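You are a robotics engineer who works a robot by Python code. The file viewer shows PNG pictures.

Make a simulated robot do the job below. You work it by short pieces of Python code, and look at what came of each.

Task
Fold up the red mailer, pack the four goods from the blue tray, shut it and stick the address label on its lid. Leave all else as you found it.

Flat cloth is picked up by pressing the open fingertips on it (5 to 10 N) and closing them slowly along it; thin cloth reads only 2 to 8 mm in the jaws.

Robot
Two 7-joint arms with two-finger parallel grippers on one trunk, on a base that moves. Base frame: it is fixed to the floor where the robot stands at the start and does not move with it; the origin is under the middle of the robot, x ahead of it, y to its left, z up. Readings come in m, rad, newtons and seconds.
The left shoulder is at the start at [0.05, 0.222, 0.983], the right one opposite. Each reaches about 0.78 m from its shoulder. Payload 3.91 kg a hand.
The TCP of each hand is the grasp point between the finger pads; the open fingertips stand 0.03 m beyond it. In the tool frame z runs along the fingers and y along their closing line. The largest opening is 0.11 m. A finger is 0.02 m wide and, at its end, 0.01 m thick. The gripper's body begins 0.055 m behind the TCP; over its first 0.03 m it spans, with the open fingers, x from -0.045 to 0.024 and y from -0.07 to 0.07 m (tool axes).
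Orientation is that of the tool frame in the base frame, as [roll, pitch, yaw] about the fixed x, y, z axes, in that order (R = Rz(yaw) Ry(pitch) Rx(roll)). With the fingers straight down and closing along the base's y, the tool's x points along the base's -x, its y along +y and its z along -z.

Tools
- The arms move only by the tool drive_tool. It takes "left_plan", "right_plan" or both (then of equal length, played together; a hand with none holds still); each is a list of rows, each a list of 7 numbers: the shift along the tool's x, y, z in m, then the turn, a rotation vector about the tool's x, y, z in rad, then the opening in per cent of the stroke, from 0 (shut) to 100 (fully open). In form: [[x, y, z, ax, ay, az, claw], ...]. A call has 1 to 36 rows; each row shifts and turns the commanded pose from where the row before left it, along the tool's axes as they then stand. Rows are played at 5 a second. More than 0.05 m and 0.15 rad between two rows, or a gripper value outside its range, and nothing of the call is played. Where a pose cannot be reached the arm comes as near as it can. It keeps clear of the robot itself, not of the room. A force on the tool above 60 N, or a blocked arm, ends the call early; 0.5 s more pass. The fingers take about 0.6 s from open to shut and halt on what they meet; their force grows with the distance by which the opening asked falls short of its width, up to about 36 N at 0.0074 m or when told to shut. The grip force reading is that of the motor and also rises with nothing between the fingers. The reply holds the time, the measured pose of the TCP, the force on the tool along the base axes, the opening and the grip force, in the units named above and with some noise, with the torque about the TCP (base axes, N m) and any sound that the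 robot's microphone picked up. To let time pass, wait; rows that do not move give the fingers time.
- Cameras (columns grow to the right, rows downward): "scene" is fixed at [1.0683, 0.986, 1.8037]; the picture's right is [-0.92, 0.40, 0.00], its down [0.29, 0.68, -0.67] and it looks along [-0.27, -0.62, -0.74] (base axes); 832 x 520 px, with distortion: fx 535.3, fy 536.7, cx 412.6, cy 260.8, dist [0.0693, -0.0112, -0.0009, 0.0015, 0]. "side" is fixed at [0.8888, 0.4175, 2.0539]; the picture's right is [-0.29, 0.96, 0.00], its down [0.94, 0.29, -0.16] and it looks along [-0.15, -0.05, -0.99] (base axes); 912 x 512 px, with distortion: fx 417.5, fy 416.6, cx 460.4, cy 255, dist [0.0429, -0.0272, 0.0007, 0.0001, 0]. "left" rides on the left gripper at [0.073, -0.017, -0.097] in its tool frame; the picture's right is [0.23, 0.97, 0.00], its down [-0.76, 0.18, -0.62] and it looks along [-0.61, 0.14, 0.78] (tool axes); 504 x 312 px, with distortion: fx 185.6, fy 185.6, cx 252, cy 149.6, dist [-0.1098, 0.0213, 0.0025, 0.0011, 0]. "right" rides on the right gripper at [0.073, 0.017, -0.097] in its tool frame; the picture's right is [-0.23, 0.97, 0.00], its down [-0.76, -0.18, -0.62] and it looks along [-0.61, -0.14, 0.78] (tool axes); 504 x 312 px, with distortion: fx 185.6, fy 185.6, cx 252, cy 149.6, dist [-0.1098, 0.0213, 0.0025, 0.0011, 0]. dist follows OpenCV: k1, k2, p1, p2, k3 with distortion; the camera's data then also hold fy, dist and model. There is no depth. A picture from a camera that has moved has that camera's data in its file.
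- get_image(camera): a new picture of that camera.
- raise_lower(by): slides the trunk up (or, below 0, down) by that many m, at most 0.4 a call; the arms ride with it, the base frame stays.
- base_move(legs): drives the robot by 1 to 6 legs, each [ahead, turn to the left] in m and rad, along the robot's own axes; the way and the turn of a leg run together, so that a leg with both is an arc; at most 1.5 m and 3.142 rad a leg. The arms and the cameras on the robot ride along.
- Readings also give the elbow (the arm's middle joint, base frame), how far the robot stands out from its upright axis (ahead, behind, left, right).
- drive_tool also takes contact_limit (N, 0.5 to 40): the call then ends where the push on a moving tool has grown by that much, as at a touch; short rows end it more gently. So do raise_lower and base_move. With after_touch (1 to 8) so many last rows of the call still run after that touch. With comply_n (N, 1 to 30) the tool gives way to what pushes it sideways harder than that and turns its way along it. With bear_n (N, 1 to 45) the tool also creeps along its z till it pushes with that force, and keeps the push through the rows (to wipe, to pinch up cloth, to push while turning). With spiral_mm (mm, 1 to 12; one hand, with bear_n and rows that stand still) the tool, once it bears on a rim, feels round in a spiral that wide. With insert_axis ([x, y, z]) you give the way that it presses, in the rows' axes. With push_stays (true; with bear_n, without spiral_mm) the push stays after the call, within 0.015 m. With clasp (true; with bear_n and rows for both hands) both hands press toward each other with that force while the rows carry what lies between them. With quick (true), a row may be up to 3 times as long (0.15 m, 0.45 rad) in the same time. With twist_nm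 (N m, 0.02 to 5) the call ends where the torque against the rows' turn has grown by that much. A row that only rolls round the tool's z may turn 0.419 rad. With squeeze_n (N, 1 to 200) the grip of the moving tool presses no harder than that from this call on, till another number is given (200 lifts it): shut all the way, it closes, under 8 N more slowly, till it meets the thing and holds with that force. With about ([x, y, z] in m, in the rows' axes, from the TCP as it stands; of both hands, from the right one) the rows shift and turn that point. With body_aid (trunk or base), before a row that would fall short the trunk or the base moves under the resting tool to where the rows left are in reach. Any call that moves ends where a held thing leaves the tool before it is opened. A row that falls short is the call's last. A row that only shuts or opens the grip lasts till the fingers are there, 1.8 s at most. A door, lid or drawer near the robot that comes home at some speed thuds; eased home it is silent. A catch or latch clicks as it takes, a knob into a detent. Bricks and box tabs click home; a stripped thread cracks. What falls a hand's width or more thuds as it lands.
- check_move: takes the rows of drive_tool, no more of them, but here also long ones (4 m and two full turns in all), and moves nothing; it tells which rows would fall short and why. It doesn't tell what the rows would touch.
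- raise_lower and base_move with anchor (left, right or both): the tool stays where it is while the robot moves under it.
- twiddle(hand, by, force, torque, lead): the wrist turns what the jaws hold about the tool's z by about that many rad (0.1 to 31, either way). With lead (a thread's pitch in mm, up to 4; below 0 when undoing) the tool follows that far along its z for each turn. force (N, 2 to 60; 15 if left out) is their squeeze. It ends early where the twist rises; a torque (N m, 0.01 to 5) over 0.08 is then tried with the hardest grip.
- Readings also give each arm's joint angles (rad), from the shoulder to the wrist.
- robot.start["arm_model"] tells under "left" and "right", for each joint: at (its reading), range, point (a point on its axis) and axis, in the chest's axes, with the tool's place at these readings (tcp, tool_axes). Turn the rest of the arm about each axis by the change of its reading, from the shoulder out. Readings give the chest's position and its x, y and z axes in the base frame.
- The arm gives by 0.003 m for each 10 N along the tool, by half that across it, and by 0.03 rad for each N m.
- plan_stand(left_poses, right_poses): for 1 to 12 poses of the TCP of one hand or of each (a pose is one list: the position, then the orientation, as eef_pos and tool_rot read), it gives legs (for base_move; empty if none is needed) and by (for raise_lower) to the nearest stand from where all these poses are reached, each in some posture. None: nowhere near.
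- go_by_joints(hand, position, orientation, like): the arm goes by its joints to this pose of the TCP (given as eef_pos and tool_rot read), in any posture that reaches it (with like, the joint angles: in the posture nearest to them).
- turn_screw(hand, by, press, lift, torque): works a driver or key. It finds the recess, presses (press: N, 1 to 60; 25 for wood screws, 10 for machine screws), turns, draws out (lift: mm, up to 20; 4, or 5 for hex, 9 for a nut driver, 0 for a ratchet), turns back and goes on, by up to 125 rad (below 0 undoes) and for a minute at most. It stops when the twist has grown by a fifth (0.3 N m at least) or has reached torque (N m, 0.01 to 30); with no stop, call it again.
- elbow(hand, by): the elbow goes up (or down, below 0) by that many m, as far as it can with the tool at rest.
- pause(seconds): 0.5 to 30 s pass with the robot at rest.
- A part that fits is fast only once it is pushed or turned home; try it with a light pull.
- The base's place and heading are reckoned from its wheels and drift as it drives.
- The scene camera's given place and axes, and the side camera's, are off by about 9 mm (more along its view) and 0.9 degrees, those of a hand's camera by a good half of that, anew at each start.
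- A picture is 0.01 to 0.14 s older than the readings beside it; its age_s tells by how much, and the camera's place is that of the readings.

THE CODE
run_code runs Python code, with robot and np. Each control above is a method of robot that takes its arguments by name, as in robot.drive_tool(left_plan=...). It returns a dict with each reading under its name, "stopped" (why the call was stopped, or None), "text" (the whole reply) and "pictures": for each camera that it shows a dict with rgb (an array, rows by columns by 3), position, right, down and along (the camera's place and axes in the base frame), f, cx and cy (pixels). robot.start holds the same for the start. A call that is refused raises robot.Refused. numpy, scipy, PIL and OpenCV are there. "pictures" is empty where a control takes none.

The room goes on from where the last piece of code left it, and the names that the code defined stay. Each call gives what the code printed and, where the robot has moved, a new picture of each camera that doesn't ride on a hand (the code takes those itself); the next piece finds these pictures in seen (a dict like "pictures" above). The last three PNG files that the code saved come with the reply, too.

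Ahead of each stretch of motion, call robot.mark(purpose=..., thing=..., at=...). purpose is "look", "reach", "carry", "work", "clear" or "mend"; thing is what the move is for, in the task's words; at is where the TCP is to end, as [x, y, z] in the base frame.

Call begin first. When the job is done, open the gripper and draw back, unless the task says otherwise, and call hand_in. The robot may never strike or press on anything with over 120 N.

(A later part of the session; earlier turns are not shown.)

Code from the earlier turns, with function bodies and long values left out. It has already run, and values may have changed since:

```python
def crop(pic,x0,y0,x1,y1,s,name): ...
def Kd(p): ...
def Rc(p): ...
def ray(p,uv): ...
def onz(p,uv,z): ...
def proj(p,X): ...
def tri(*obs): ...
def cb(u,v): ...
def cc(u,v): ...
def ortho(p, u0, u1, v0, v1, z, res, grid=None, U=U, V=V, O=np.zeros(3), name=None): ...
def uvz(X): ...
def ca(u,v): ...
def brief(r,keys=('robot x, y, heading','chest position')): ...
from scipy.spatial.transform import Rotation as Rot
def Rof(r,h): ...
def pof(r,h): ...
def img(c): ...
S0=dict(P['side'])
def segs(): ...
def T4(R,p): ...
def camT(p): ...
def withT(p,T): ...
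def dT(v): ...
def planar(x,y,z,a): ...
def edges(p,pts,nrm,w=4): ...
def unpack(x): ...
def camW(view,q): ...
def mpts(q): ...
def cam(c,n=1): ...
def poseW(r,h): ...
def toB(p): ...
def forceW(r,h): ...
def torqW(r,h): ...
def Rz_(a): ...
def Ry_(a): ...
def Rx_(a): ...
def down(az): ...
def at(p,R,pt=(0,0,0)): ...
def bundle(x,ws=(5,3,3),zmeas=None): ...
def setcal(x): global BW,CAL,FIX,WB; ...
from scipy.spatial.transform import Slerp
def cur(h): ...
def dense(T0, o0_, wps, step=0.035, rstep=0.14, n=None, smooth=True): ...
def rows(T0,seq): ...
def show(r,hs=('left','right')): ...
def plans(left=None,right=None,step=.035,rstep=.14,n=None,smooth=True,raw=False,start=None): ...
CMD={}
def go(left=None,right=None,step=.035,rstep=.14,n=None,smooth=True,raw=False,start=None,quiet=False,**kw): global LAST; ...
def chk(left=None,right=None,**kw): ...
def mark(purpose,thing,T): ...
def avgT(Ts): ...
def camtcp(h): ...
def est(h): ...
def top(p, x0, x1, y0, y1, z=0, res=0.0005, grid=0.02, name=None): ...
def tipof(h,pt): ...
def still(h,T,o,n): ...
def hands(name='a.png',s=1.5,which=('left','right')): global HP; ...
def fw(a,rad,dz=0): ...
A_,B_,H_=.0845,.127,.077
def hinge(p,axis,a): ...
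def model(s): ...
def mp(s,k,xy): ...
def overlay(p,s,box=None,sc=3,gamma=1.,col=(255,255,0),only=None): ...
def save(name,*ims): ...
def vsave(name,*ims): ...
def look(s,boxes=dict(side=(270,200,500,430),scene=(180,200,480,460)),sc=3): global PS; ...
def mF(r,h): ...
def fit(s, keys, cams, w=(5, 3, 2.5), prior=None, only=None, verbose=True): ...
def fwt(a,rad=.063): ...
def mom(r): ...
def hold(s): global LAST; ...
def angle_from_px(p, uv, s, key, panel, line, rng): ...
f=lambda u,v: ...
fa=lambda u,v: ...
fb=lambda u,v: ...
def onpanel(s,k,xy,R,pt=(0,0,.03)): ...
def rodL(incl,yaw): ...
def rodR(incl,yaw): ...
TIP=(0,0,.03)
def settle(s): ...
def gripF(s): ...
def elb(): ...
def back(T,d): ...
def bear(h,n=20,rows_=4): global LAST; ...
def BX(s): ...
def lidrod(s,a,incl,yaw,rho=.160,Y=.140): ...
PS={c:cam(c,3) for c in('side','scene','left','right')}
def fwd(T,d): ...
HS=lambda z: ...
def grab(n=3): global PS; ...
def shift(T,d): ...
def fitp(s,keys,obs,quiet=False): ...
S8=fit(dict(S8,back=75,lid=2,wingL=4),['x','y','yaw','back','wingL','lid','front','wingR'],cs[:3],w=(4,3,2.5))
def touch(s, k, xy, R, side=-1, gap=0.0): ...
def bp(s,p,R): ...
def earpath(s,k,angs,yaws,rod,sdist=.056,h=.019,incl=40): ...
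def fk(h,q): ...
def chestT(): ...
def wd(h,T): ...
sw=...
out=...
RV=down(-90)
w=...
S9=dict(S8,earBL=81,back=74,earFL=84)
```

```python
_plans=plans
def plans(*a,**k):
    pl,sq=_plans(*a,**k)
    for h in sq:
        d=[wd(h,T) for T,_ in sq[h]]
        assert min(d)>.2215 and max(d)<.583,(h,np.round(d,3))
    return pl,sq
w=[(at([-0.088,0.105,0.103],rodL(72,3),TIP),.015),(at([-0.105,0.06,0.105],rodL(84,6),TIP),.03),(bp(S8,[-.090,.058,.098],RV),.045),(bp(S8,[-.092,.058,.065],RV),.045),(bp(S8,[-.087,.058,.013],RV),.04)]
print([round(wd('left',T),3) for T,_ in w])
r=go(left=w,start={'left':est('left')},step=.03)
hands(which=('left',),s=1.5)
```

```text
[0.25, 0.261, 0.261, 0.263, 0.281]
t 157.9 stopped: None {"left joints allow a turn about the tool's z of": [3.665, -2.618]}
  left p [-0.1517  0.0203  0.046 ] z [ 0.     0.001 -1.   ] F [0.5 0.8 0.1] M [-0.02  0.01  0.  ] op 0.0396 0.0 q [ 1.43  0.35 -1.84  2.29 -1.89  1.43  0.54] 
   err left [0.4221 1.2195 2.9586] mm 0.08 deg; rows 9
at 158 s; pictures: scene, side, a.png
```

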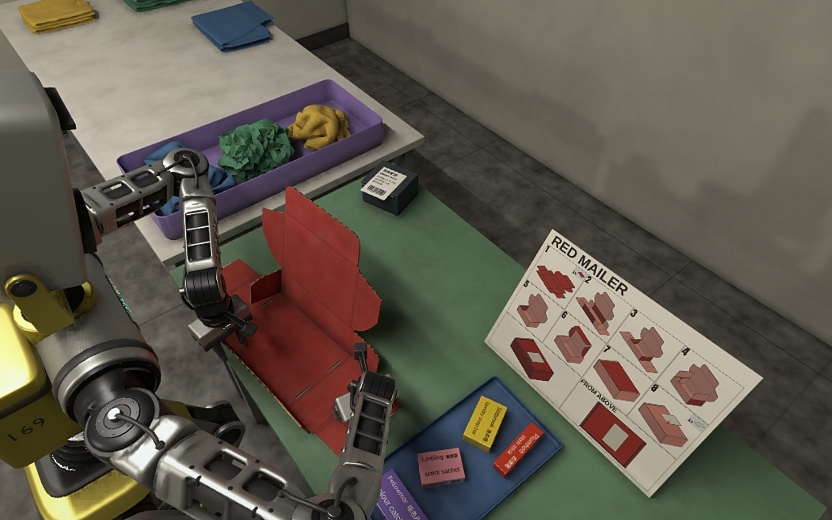

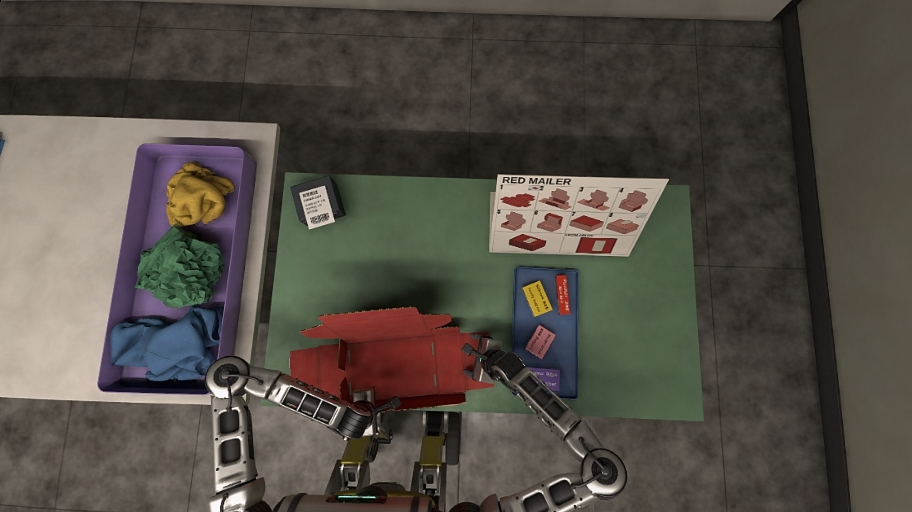

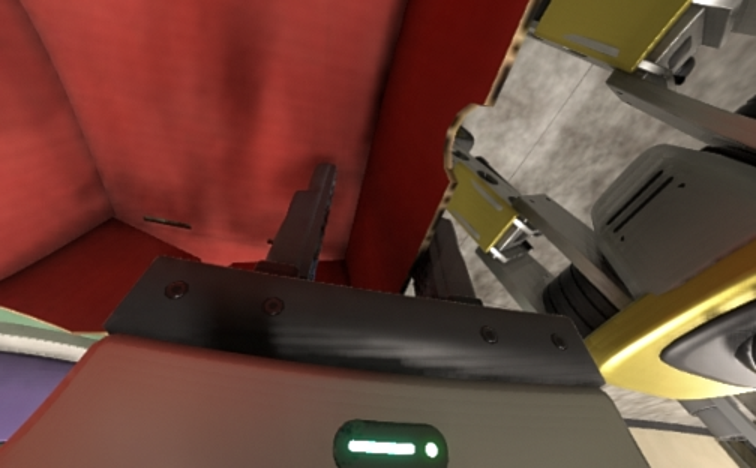

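```python
RG=Ry_(-1.5)@RV
e0=est('left');GL=bp(S8,[-.085,.058,(e0@np.array([0,0,.03,1]))[2]],RG)
mark('reach','red mailer front wall',GL)
r=go(left=[(GL,.02),(GL,0)],raw=True,start={'left':e0})
SA=dict(S9,x=-.005,y=-.01,yaw=0,front=88.5)
relG=np.linalg.inv(BX(S8))@GL
wr=[(at([-0.005,-0.262,0.03],rodR(62,8),TIP),.05),(at([0.06,-0.262,0.035],rodR(50,-3),TIP),.0),(bp(SA,[.122,-.228,.03],rodR(41,-14)),0),(bp(SA,[.118,-.186,.024],rodR(40,-15)),0)]
sr=dense(CMD['right'],.09,wr,step=.025);N=len(sr)
sl=[(GL,0)]*2+dense(GL,0,[(BX(SA)@relG,0)],n=6);sl+=[sl[-1]]*(N-len(sl));print(N,len(sl))
mark('carry','red mailer',BX(SA)@relG)
r=go(left=sl,right=sr,raw=True,start={'left':GL,'right':CMD['right']})
cs=grab();SA=fit(SA,['x','y','yaw','back'],cs[:2],w=(6,4,3,2.5))
save('a.png',overlay(PS['scene'],SA,(170,160,490,480),1.7),overlay(PS['right'],SA,None,1.7))
```

```text
t 158.3 stopped: None {"left joints allow a turn about the tool's z of": [3.665, -2.618]}
  left p [-0.1489  0.0201  0.0456] z [ 0.022  0.008 -1.   ] F [0.1 0.9 0. ] M [-0.05 -0.03 -0.05] op 0.0025 35.7 q [ 1.43  0.34 -1.85  2.29 -1.91  1.44  0.56] 
   err left [2.0009 0.8661 0.0394] mm 0.41 deg; rows 2
9 9
t 161.3 stopped: None {"left joints allow a turn about the tool's z of": [3.142, -3.142], "right joints allow a turn about the tool's z of": [5.061, -1.222]}
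  left p [-0.0904  0.0469  0.0458] z [ 0.029  0.005 -1.   ] F [ 0.6 -0.5  1.2] M [ 0.24 -0.09 -0.05] op 0.0025 36.3 q [ 1.49  0.49 -1.86  2.19 -1.86  1.36  0.18] 
  right p [ 0.1166 -0.2187  0.0401] z [-0.199  0.739 -0.643] F [-0.4 -0.6  0.1] M [ 0.02 -0.02 -0.04] op 0.0 27.0 q [ 1.33  0.72 -1.77  1.02 -0.62  1.28 -1.84] 
   err left [ 0.3999 -1.0752  0.2394] mm 0.33 deg; rows 9
   err right [-2.3545 -0.485  -3.225 ] mm 0.22 deg; rows 9
[129, 131] {'x': (-0.0039, 0.0001), 'y': (-0.0085, 0.0002), 'yaw': (0.244, 0.038), 'back': (69.8313, 0.0646)}
at 161 s; pictures: scene, side, a.png
```

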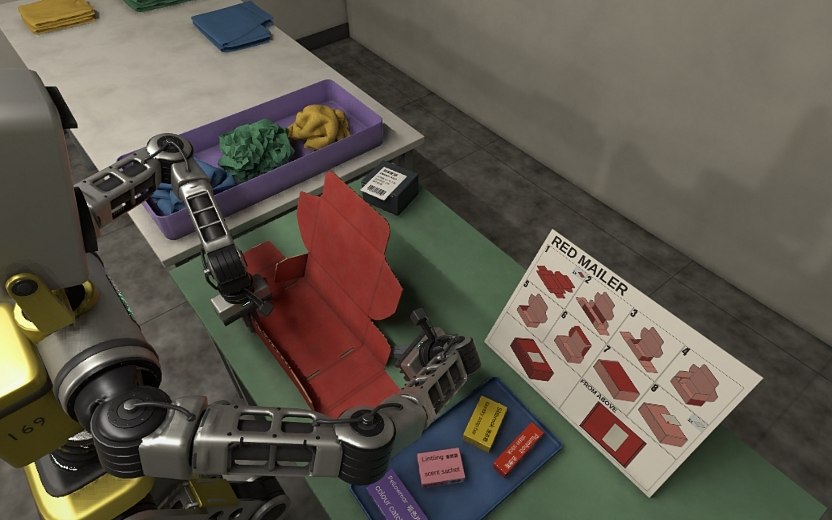

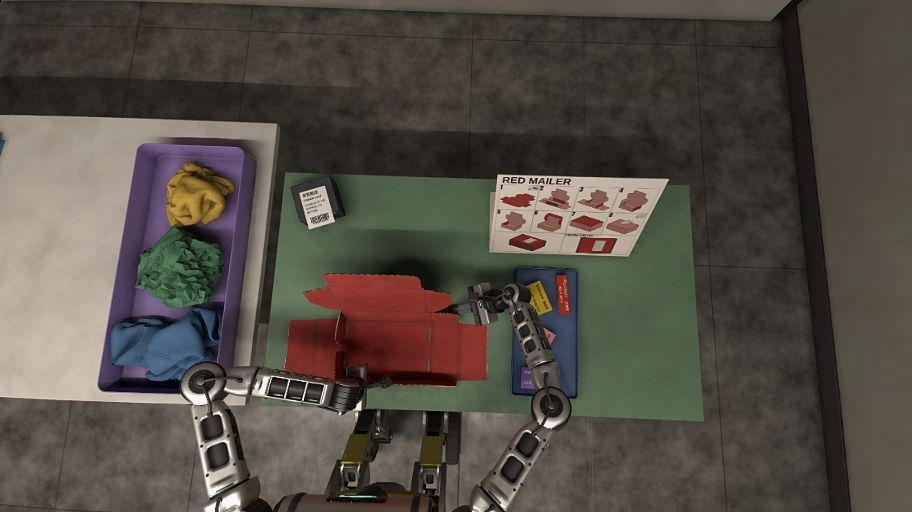

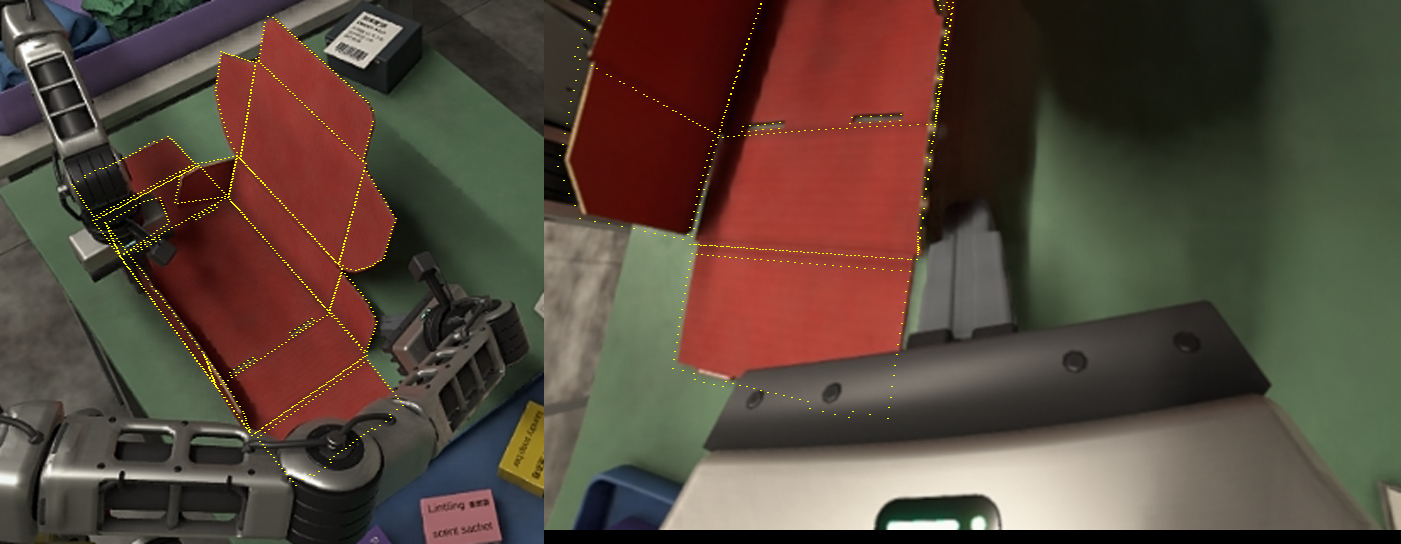

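```python
def earpath(s,k,angs,yaws,rod,sdist=.056,h=.017,incl=40):
    sx=1 if k[3]=='B' else -1;sy=1 if k[4]=='L' else -1;out=[]
    for j,(a,y) in enumerate(zip(angs,yaws)):
        T=touch(dict(s,**{k:a}),k,(sx*(A_+h),sy*(.125+sdist)),rod(incl[j] if np.ndim(incl) else incl,y));T[2,3]+=max(0,.019-(T@np.array([0,0,.03,1]))[2]);out.append((T,0))
    return out
sw=earpath(dict(SA,back=72),'earBR',[0,22,45,68,90,116,144],[-15,-12,-6,2,10,17,22],rodR)
e0=est('right');sr=dense(e0,0,sw,step=.015);GA=BX(SA)@relG;GA=CMD['left']
sl=[(shift(GA,[0,0,-.003]),0)]*len(sr)
mark('work','red mailer back right ear',sw[-1][0])
r=go(left=sl,right=sr,raw=True,start={'left':GA,'right':e0});print(mF(hold(1.),'right'))
cs=grab();SB=dict(SA,earBR=144)
save('a.png',overlay(PS['side'],SB,(270,260,520,410),3),overlay(PS['right'],SB,None,1.7))
```

```text
t 164.5 stopped: None {"left joints allow a turn about the tool's z of": [3.142, -3.142], "right joints allow a turn about the tool's z of": [6.283, -2.618]}
  left p [-0.0907  0.0478  0.0451] z [ 0.028  0.005 -1.   ] F [-0.2  0.7  9.7] M [ 0.14 -0.05 -0.06] op 0.0025 36.2 q [ 1.48  0.49 -1.86  2.19 -1.86  1.36  0.18] 
  right p [ 0.0385 -0.1126  0.052 ] z [ 0.285  0.711 -0.643] F [-1.7 -0.1  0.5] M [ 0.03 -0.   -0.01] op 0.0 26.2 q [ 1.75  0.8  -2.39  1.97 -1.11  0.02 -0.64] 
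   err left [ 0.0527 -0.2211  2.5394] mm 0.31 deg; rows 12
   err right [-0.2495  2.5887  2.3672] mm 0.1 deg; rows 12
[-0.2974 -0.2274  0.66  ]
at 166 s; pictures: scene, side, a.png
```

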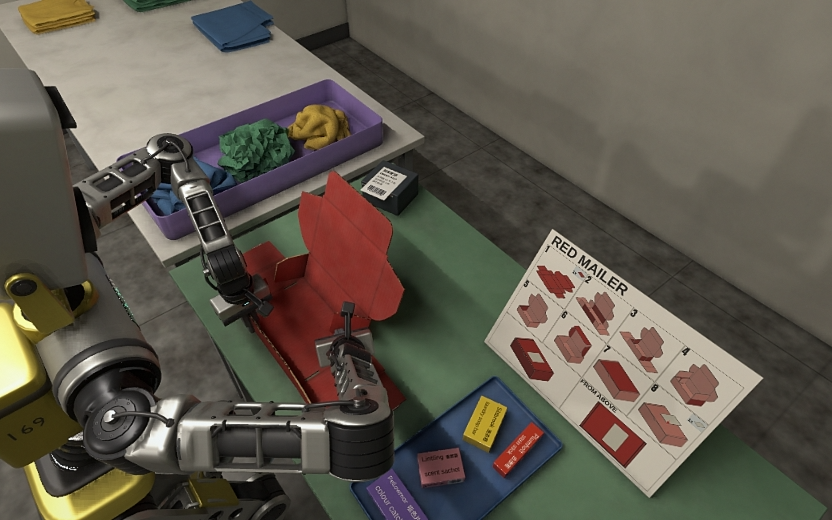

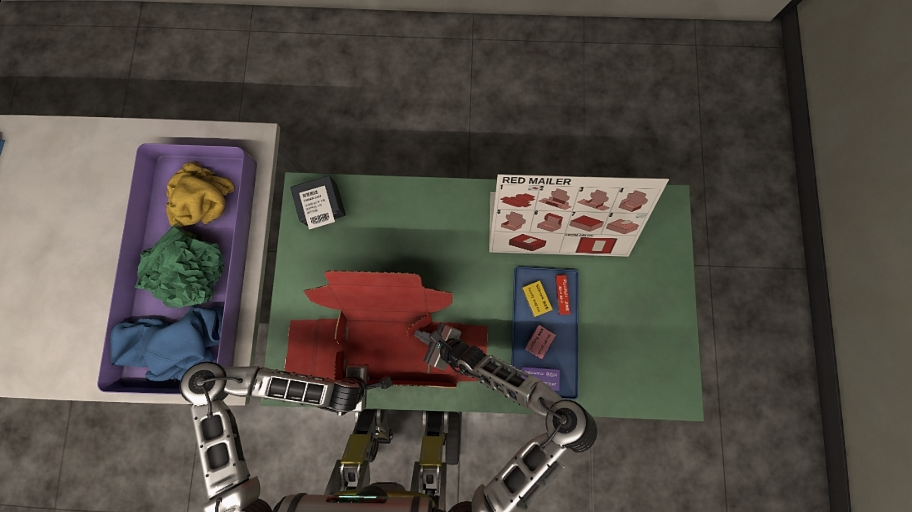

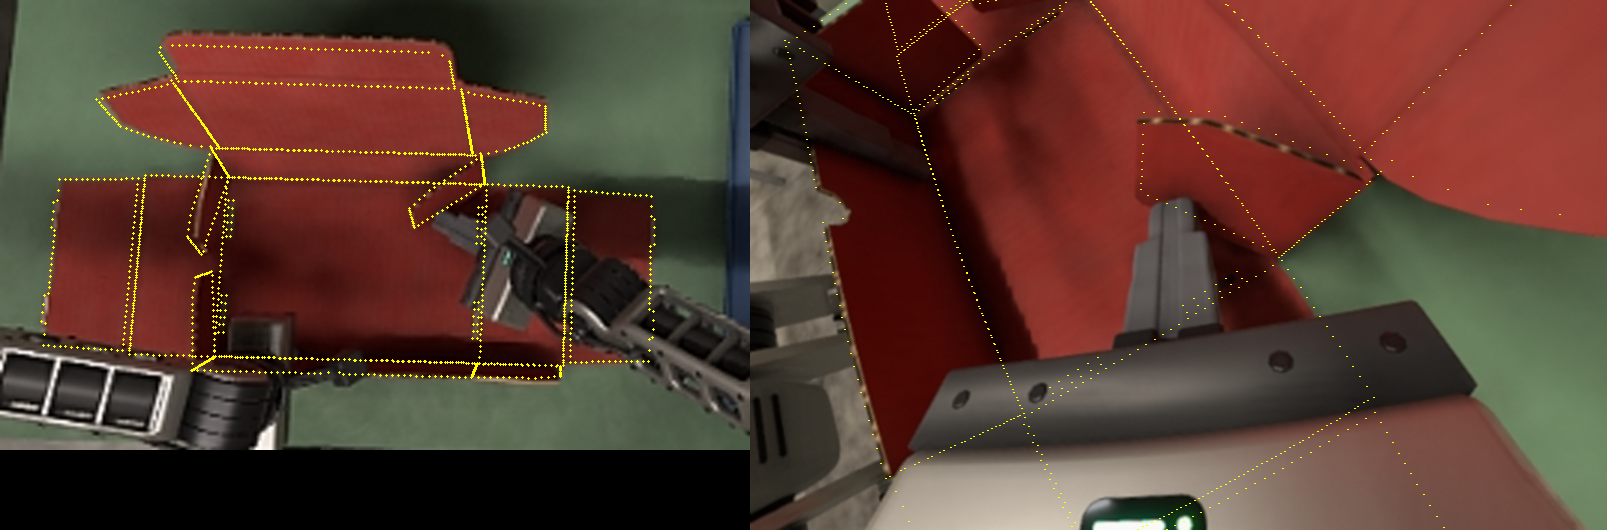

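```python
hold(7.)
sw=earpath(SA,'earFR',[0,22,45,68,90,116,144],[8,6,2,-3,-8,-11,-14],rodR,incl=[32,33,35,37,39,40,40],h=.02)
out=[(bp(SA,[.034,-.125,.030],rodR(39,18)),0),(bp(SA,[.012,-.18,.028],rodR(36,12)),0),(bp(SA,[-.05,-.228,.028],rodR(33,8)),0),(bp(SA,[-.108,-.222,.026],rodR(32,8)),0),(bp(SA,[-.109,-.19,.022],rodR(32,8)),0)]
mark('reach','red mailer front right ear',sw[0][0])
r=go(right=out,start={'right':CMD['right']},step=.03,quiet=True);print(r['stopped'],[k for k in r if 'reach' in k])
if not r['stopped'] and not [k for k in r if 'reach' in k]:
    mark('work','red mailer front right ear',sw[-1][0])
    r=go(right=sw,start={'right':CMD['right']},step=.015);print(mF(hold(1.),'right'))
cs=grab();SB=dict(SA,earBR=82,earFR=144,back=68)
save('a.png',overlay(PS['side'],SB,(270,260,520,410),3),overlay(PS['right'],SB,None,1.7))
```

```text
None []
t 177.6 stopped: None {"right joints allow a turn about the tool's z of": [5.061, -1.745]}
  right p [-0.0401 -0.1175  0.0442] z [-0.188  0.74  -0.646] F [ 0.5 -2.  -0.1] M [-0.03 -0.01  0.01] op 0.0 26.5 q [ 1.33  0.96 -1.86  1.9  -0.92  0.73 -1.39] 
   err right [-0.3376  0.6346  2.2515] mm 0.23 deg; rows 11
[ 1.0813 -0.2349  0.49  ]
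at 179 s; pictures: scene, side, a.png
```

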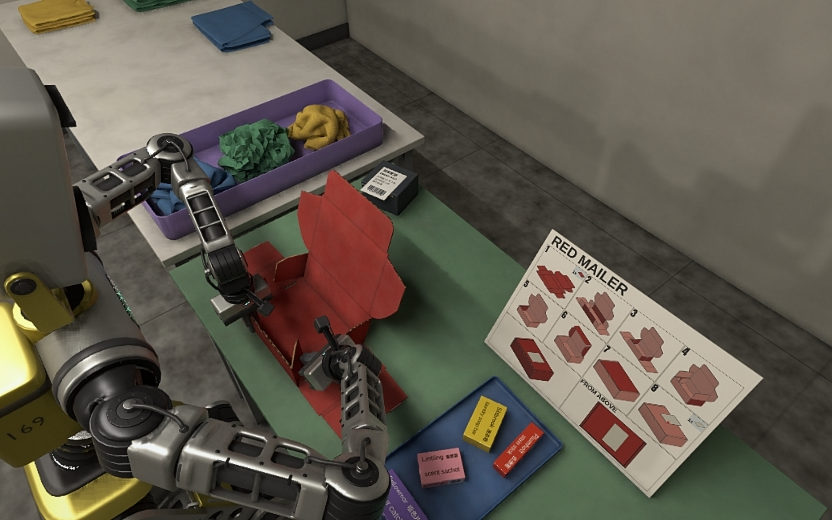

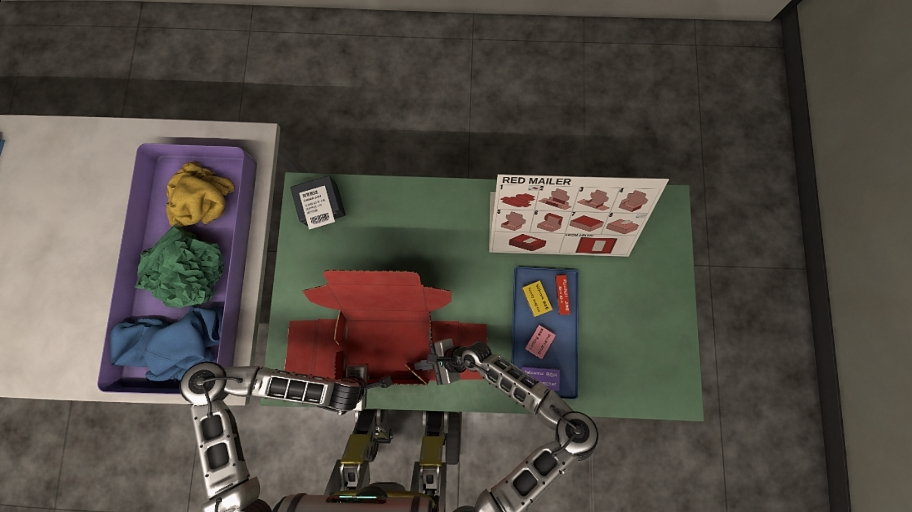

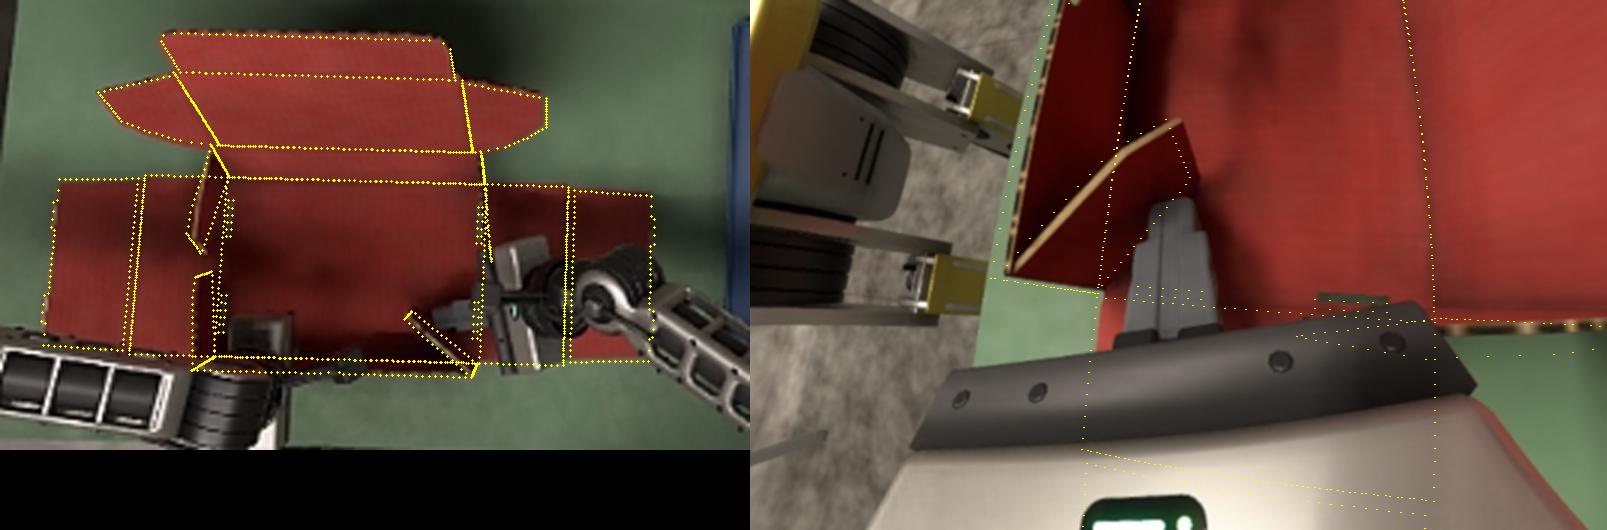

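```python
hold(6.5)
def sideR(i): return Rx_(90-i)@down(0)
def sideL(i): return Rx_(-(90-i))@down(0)
def mid(Ra,Rb,t): return Slerp([0,1],Rot.from_matrix([Ra,Rb]))(t).as_matrix()
XC=-.03
wr=[(bp(SA,[-.036,-.135,.026],rodR(42,-10)),0),(bp(SA,[-.035,-.19,.04],rodR(48,-4)),0),(bp(SA,[-.032,-.26,.052],mid(rodR(52,0),sideR(55),.55)),0),(bp(SA,[XC,-.308,.037],sideR(55)),0)]
sr=dense(CMD['right'],0,wr,step=.03,rstep=.135)
SB=dict(SA,back=68,earBL=90,earBR=82,earFR=82,earFL=84)
pe=mp(SB,'earBL',(A_-.003,.170));RE=Rz_(SA['yaw'])@Ry_(4)@down(180);GE=at(pe,RE,TIP);print(pe,RE[:,2])
g0=CMD['left'];g1=shift(g0,[0,0,.003])
wl=[(shift(g1,[-.006,0,.03]),.04),(shift(g1,[-.006,0,.088]),.04),(at([-.02,.09,.112],mid(RV,RE,.55),TIP),.045),(shift(back(GE,.088),[0,.006,0]),.045),(shift(GE,[0,.005,0]),.04)]
sl=[(g0,0)]*3+[(g1,.03)]*2+dense(g1,.03,wl,step=.032,rstep=.14)
N=max(len(sl),len(sr));sl+=[sl[-1]]*(N-len(sl));sr+=[sr[-1]]*(N-len(sr));print(N)
mark('reach','red mailer back left ear and right side wall',GE)
r=go(left=sl,right=sr,raw=True,start=dict(CMD))
cs=grab();SB=fit(dict(SB,earBL=82,front=79),['x','y','yaw','back','front'],cs[:2],w=(4,3,2.5))
save('a.png',overlay(PS['left'],SB,None,1.6),overlay(PS['right'],SB,None,1.6))
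```

```text
[0.0372 0.1167 0.0156] [-0.0698 -0.0003 -0.9976]
22
t 190.4 stopped: None {"left joints allow a turn about the tool's z of": [0.873, -5.061], "right joints allow a turn about the tool's z of": [2.793, -3.142]}
  left p [0.0383 0.1252 0.043 ] z [-0.075  0.001 -0.997] F [-0.2  0.4 -0.1] M [ 0.02  0.   -0.01] op 0.0406 0.0 q [ 1.45  0.65 -1.74  1.74 -1.64  1.38 -2.04] 
  right p [-0.0322 -0.3324  0.064 ] z [-0.001  0.574 -0.819] F [-0.3 -0.1 -0.1] M [ 0.03 -0.01  0.01] op 0.0 26.5 q [ 1.56  1.46 -1.95  1.87 -1.03  1.02  0.13] 
   err left [-1.0165  3.5187 -2.544 ] mm 0.32 deg; rows 22
   err right [0.3357 1.4792 2.3841] mm 0.07 deg; rows 22
[177, 194] {'x': (-0.0041, 0.0001), 'y': (-0.0082, 0.0002), 'yaw': (0.8371, 0.0322), 'back': (67.8072, 0.0896), 'front': (78.9638, 0.1905)}
at 190 s; pictures: scene, side, a.png
```

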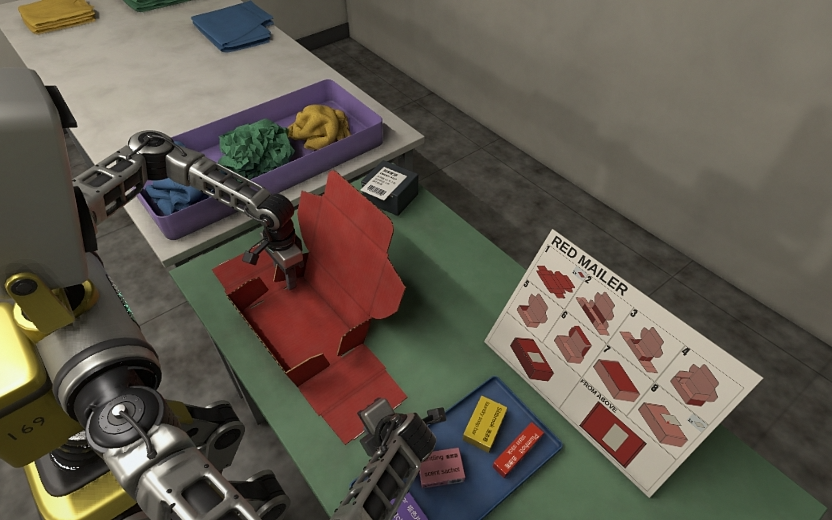

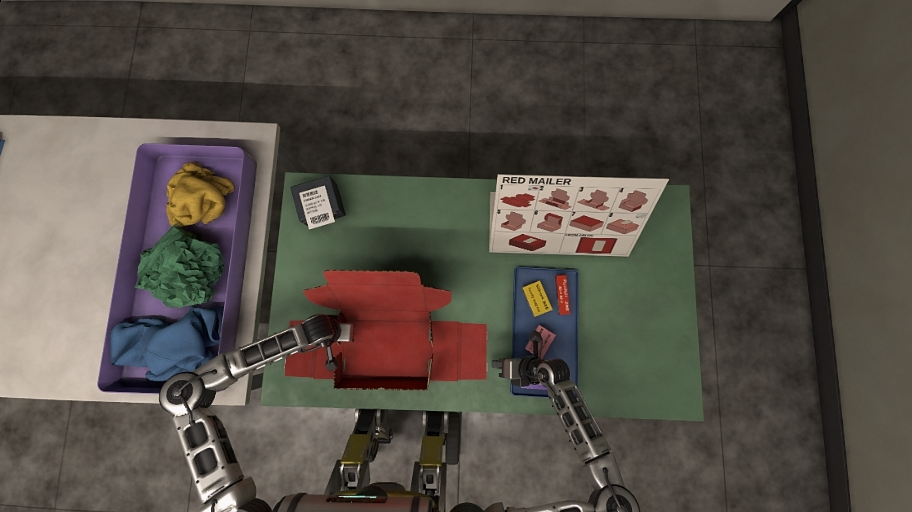

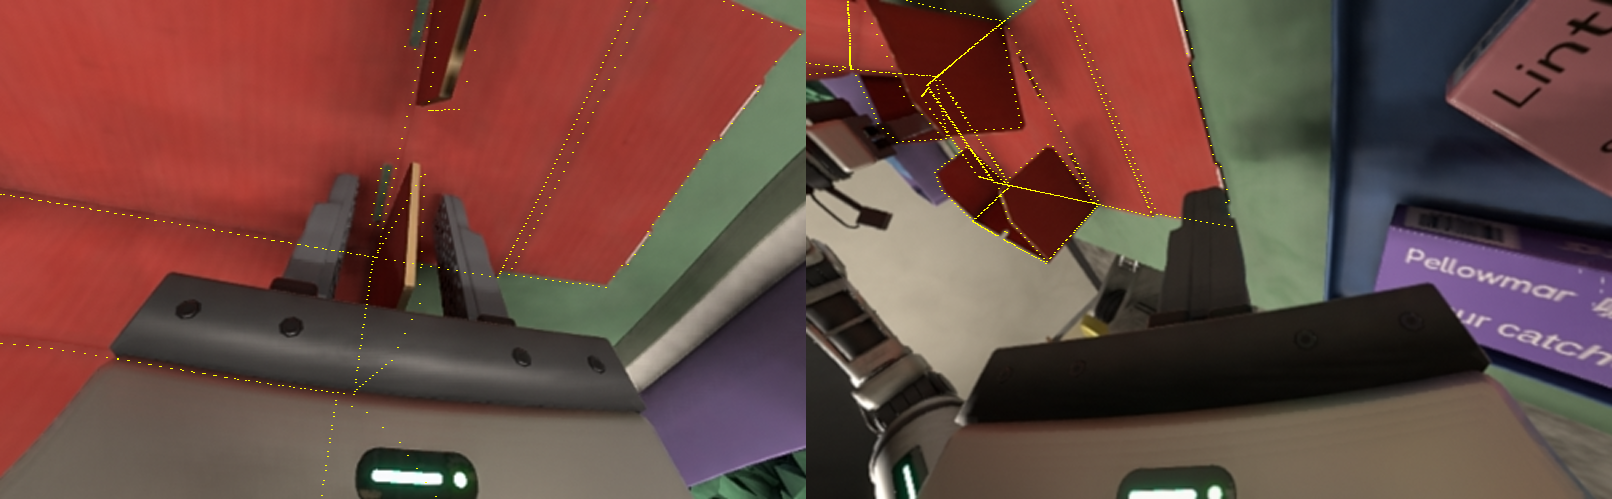

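```python
SB.update(earBL=90)
pe=mp(SB,'earBL',(A_-.003,.170));RE=Rz_(SB['yaw'])@Ry_(4)@down(180);GE=at(pe,RE,TIP)
GEo=np.linalg.inv(model(SB)['earBL'][0])@GE
def rollT(s,a,Y=.127): return BX(s)@hinge((0,Y),(1,0,0),a)@np.linalg.inv(BX(s))
def gripE(bk,roll=0): return rollT(SB,roll)@model(dict(SB,back=bk))['earBL'][0]@GEo
mark('reach','red mailer back left ear',GE)
r=go(left=[(GE,.02),(GE,0)],raw=True,start={'left':est('left')})
mark('work','red mailer',gripE(77,-9))
r=go(left=[(gripE(73,-4),0),(gripE(77,-9),0)],start={'left':GE},n=5)
cs=grab()
def rolled(s,a,Y=.127):
    T=rollT(s,a,Y)@BX(s)@np.array([0,0,.0015,1]);return dict(s,x=T[0],y=T[1],z=T[2]-.0015,roll=a)
SC=fit(dict(rolled(SB,-9),back=77,outL=9),['x','y','z','yaw','pitch','roll','back','outR'],cs[:2]+[cs[3]],w=(5,3,2.5))
print(mp(SC,'inR',(XC,-.289)),tipof('right',TIP))
save('a.png',overlay(PS['scene'],SC,(170,160,490,480),1.6),overlay(PS['right'],SC,None,1.6))
```

```text
t 191.0 stopped: None {"left joints allow a turn about the tool's z of": [0.873, -5.061]}
  left p [0.0394 0.1165 0.0462] z [-0.078  0.002 -0.997] F [-0.2  0.4  0. ] M [ 0.07  0.03 -0.04] op 0.0024 36.2 q [ 1.45  0.62 -1.74  1.73 -1.64  1.39 -2.01] 
   err left [ 1.4502 -0.9897  0.5118] mm 0.58 deg; rows 2
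t 192.4 stopped: None {"left joints allow a turn about the tool's z of": [1.047, -5.061]}
  left p [0.0334 0.1221 0.0379] z [ 0.093 -0.151 -0.984] F [-0.5  0.5 -0.1] M [0.1  0.11 0.02] op 0.0024 36.2 q [ 1.4   0.78 -1.73  1.9  -1.81  1.18 -1.95] 
   err left [ 2.1274 -1.3826 -0.5559] mm 0.43 deg; rows 5
[14, 31, 16] {'x': (-0.0018, 0.0005), 'y': (-0.0064, 0.0008), 'z': (0.0208, 0.0009), 'yaw': (1.2739, 0.1676), 'pitch': (3.0062, 0.4285), 'roll': (-10.855, 0.1769), 'back': (79.8717, 0.4405), 'outR': (-0.2864, 0.5341)}
[-0.0226 -0.2909  0.0775] [-0.0322 -0.3146  0.0388]
at 192 s; pictures: scene, side, a.png
```

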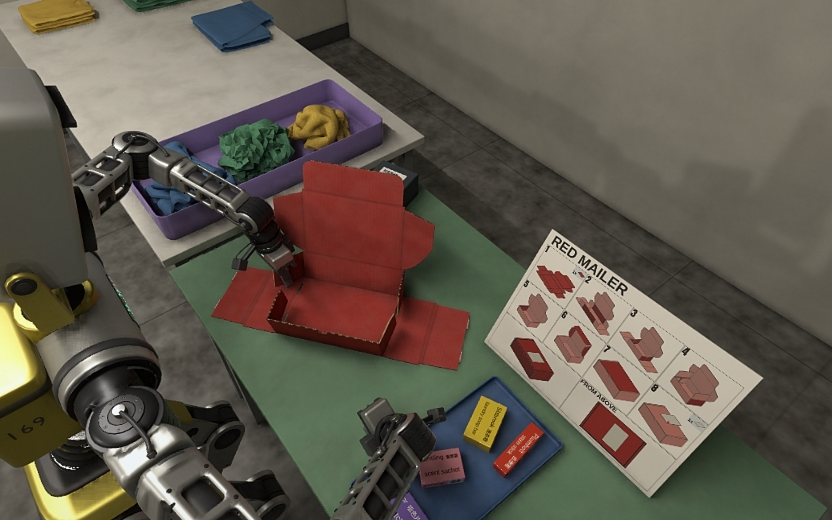

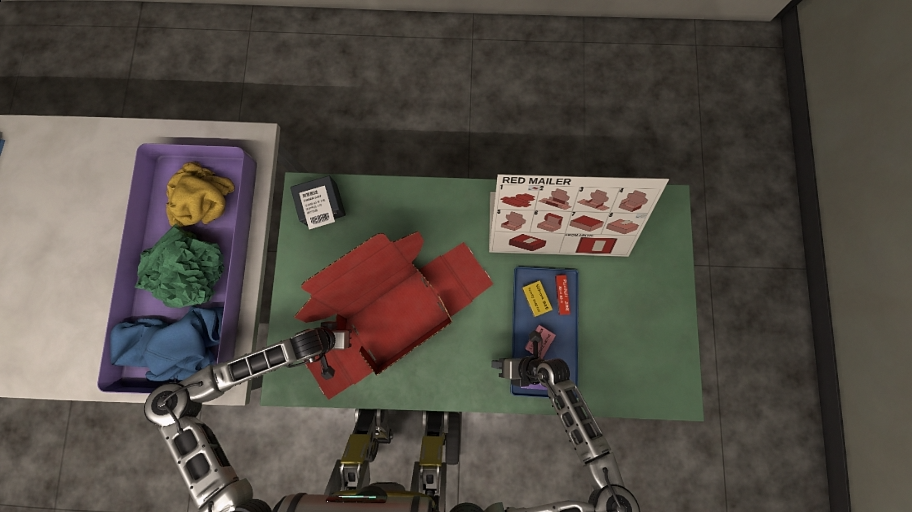

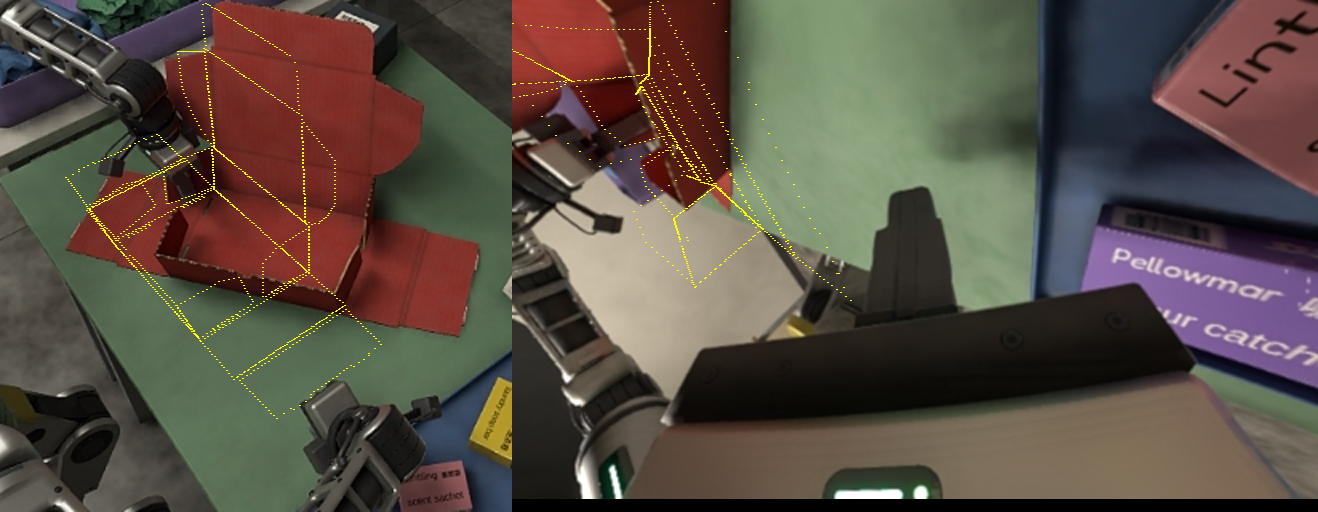

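```python
sd=PS['side'];sc=PS['scene']
SD=fitp(dict(SB,x=.09,y=-.03,yaw=38,back=75,earBL=52),['x','y','z','yaw','roll','pitch','back'],[(sd,(493,283),'inR',(-.078,-.289)),(sd,(468,243),'inR',(.078,-.289)),(sd,(330,399),'inL',(-.078,.289)),(sc,(460,369),'inR',(-.078,-.289)),(sc,(469,312),'inR',(.078,-.289)),(sc,(211,316),'inL',(-.078,.289)),(sc,(436,225),'wingR',(.296,-.1855))])
SD=fit(SD,['x','y','z','yaw','roll','pitch','back','outL','outR','front'],cs[:2],w=(4,3,2.5))
print(mp(SD,'inR',(-.078,-.289)),mp(SD,'inR',(.078,-.289)),mp(SD,'base',(-A_,-.1)),mp(SD,'base',(A_,.125)),mp(SB,'base',(A_,.125)))
d=np.abs(sd['rgb'].astype(int)-S0['rgb']).sum(2);print('card diff',d[170:258,495:670].mean(),np.percentile(d[170:258,495:670],99))
save('a.png',overlay(sc,SD,(190,140,500,400),2.4),overlay(PS['left'],SD,None,1.7))
```

```text
{'x': 0.0883, 'y': -0.0403, 'z': 0.0021, 'yaw': 36.762, 'roll': -0.7209, 'pitch': 1.5519, 'back': 75.4426} res [ 2.1  0.1 -3.  -1.8 -0.4  0.4 -1.5  0.7  2.3  0.9 -0.1 -0.1 -0.7 -0.3]
[200, 239] {'x': (0.0874, 0.0002), 'y': (-0.035, 0.0002), 'z': (-0.0002, 0.0004), 'yaw': (36.8072, 0.0424), 'roll': (-0.0276, 0.0927), 'pitch': (-0.6555, 0.1749), 'back': (73.3502, 0.1464), 'outL': (-0.6886, 0.326), 'outR': (0.7505, 0.266), 'front': (78.6466, 0.4045)}
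[ 0.1981 -0.3131  0.0027] [ 0.323  -0.2197  0.0044] [ 0.0797 -0.1657  0.0004] [0.0802 0.1157 0.0022] [0.0786 0.1181 0.0015]
card diff 14.321883116883116 56.0
at 192 s; pictures: a.png
```

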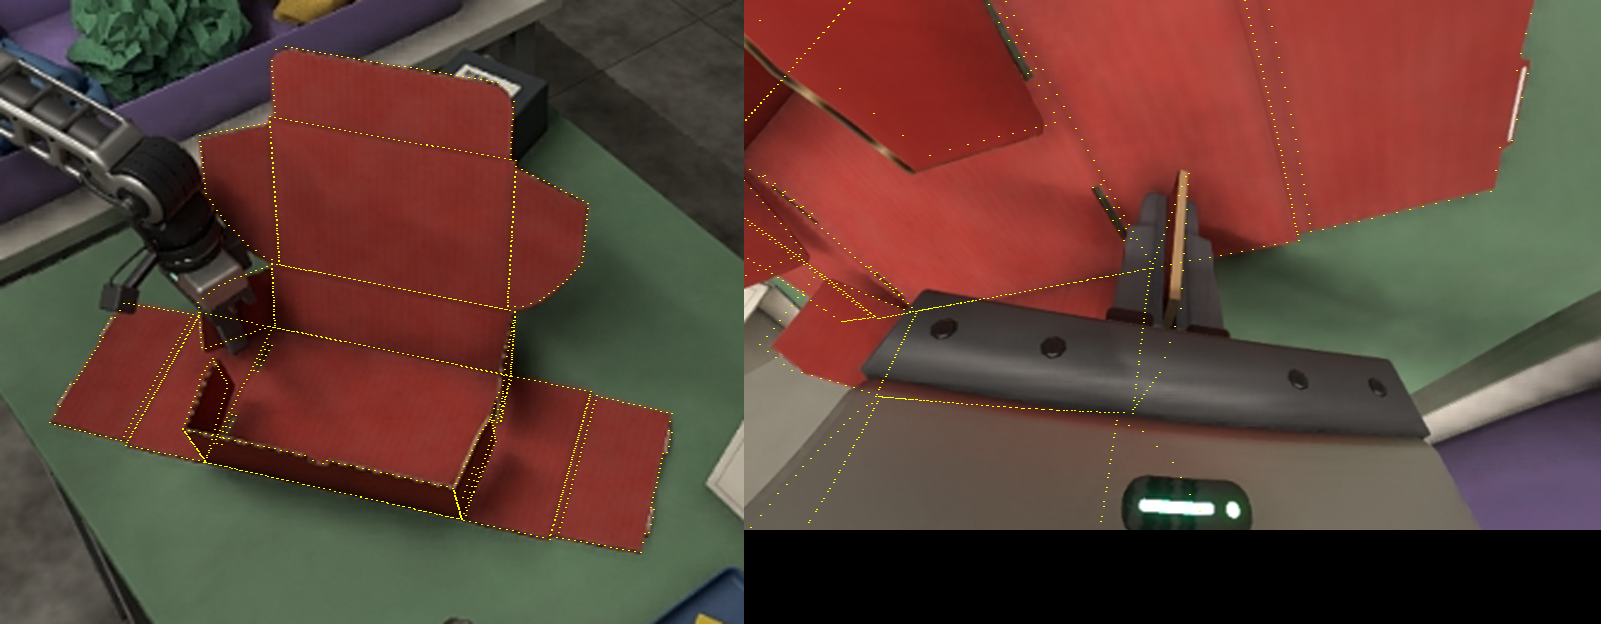

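```python
piv=mp(SB,'base',(A_,.125))
def swing(t):   # t=1 now, 0 square and tipped
    Tq=T4(np.eye(3),piv)@T4(Rz_(t*(SD['yaw']-SB['yaw'])),[0,0,0])@T4(np.eye(3),-piv)
    return Tq@rollT(SB,-9*(1-t))@BX(SB)
hk=lambda t,p,R=down(0): swing(t)@at(p,R,TIP)
wa=[(at([0.0,-0.285,0.09],mid(sideR(55),Rz_(37)@down(0),.3),TIP),0),(hk(1,[-.062,-.13,.108]),0),(hk(1,[-.062,-.085,.092]),0),(hk(1,[-.066,-.085,.03]),0)]
ws=[(hk(t,[-.0785,-.085,.028]),0) for t in(1,.8,.6,.4,.2,0)]
print([round(wd('right',T),3) for T,_ in wa+ws])
mark('mend','red mailer',ws[-1][0])
r=go(right=wa,start={'right':CMD['right']},step=.035,quiet=True);print(r['stopped'],[k for k in r if 'reach' in k])
r=go(right=ws,start={'right':CMD['right']},step=.018)
cs=grab();SC=fit(dict(rolled(SB,-9),back=77,outL=9),['x','y','z','yaw','pitch','roll','back','outR'],cs[:2],w=(6,4,3,2.5))
save('a.png',overlay(PS['scene'],SC,(170,160,490,480),1.6),overlay(PS['left'],SC,None,1.6))
```

```text
[0.374, 0.456, 0.437, 0.441, 0.43, 0.396, 0.366, 0.343, 0.328, 0.322]
None []
t 197.8 stopped: None {"right joints allow a turn about the tool's z of": [1.222, -4.712]}
  right p [-0.0809 -0.0802  0.0899] z [ 0.005 -0.155 -0.988] F [ 0.3  0.1 -0.2] M [ 0.01 -0.01 -0.01] op 0.0 26.6 q [ 1.82  0.31 -1.99  2.11 -1.52  1.31  1.73] 
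   err right [ 0.5714  2.3691 -0.5914] mm 0.19 deg; rows 11
[85, 130] {'x': (0.0026, 0.0002), 'y': (-0.0118, 0.0003), 'z': (0.013, 0.0006), 'yaw': (2.8773, 0.0586), 'pitch': (-0.3233, 0.3444), 'roll': (-8.2226, 0.1036), 'back': (76.2474, 0.3097), 'outR': (0.6283, 0.3066)}
at 198 s; pictures: scene, side, a.png
```

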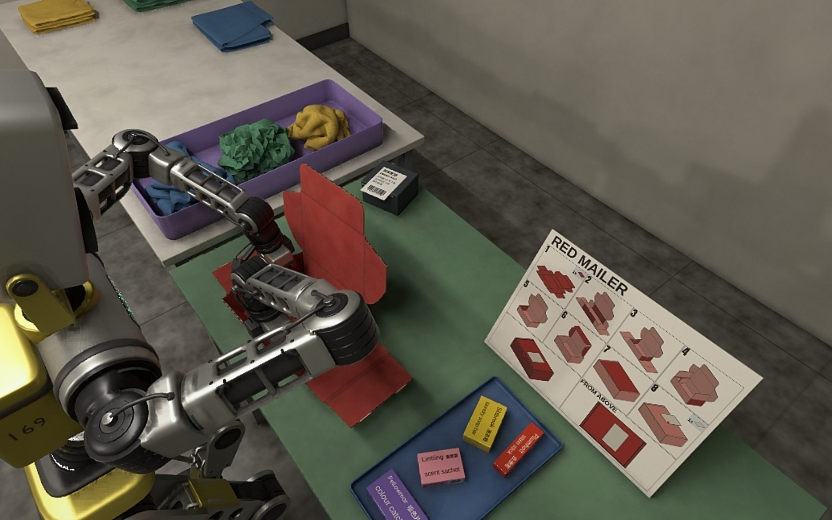

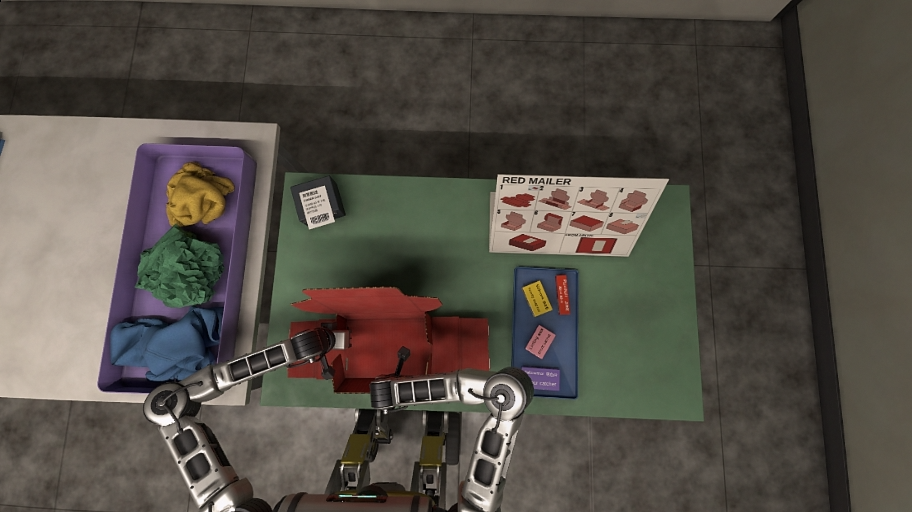

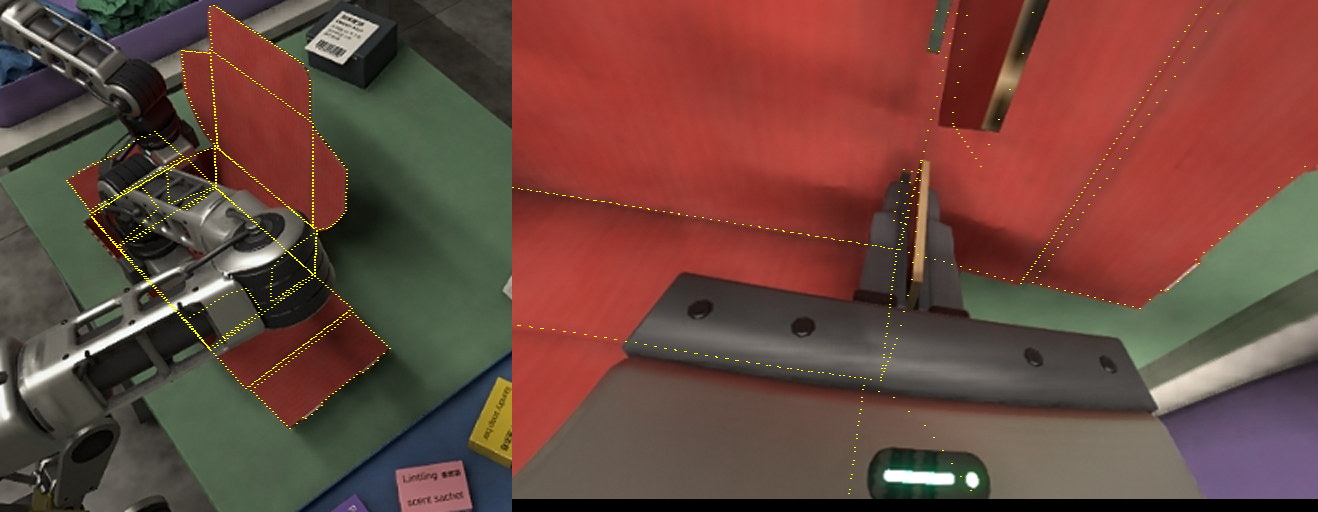

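```python
T=gripE(84,-9);print(T@np.array([0.01,0.0112,.03,1]),T@np.array([0,0,.03,1]))
mark('work','red mailer back wall',T)
r=go(left=[(T,0)],start={'left':avgT([est('left'),CMD['left']])},n=4);show(r,['right'])
cs=grab();SC=fit(dict(SC,back=83),['x','y','z','yaw','roll','back','outR'],cs[:2],w=(6,4,3,2.5))
save('a.png',overlay(PS['scene'],SC,(170,160,490,480),1.6),overlay(PS['left'],SC,None,1.6))
```

```text
[ 0.0236  0.1285 -0.0003  1.    ] [0.0335 0.1179 0.0035 1.    ]
t 198.8 stopped: None {"left joints allow a turn about the tool's z of": [1.222, -5.585]}
  left p [0.0301 0.121  0.0362] z [ 0.197 -0.147 -0.969] F [4.1 0.9 6.1] M [ 0.3   0.77 -0.11] op 0.0024 35.3 q [ 1.41  0.81 -1.77  2.   -1.96  1.13 -1.84] 
   err left [ 2.9899 -1.3873  3.7029] mm 0.99 deg; rows 4
t 198.8 stopped: None {"left joints allow a turn about the tool's z of": [1.222, -5.585]}
  right p [-0.0807 -0.0806  0.0896] z [ 0.003 -0.155 -0.988] F [-0.3  0.2  0.9] M [ 0.03 -0.01  0.03] op 0.0 26.5 q [ 1.81  0.31 -1.99  2.11 -1.52  1.31  1.72] 
[70, 135] {'x': (0.0025, 0.0002), 'y': (-0.0109, 0.0003), 'z': (0.017, 0.0005), 'yaw': (2.7662, 0.0461), 'roll': (-8.6678, 0.0751), 'back': (82.0307, 0.063), 'outR': (0.0787, 0.2791)}
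at 199 s; pictures: scene, side, a.png
```

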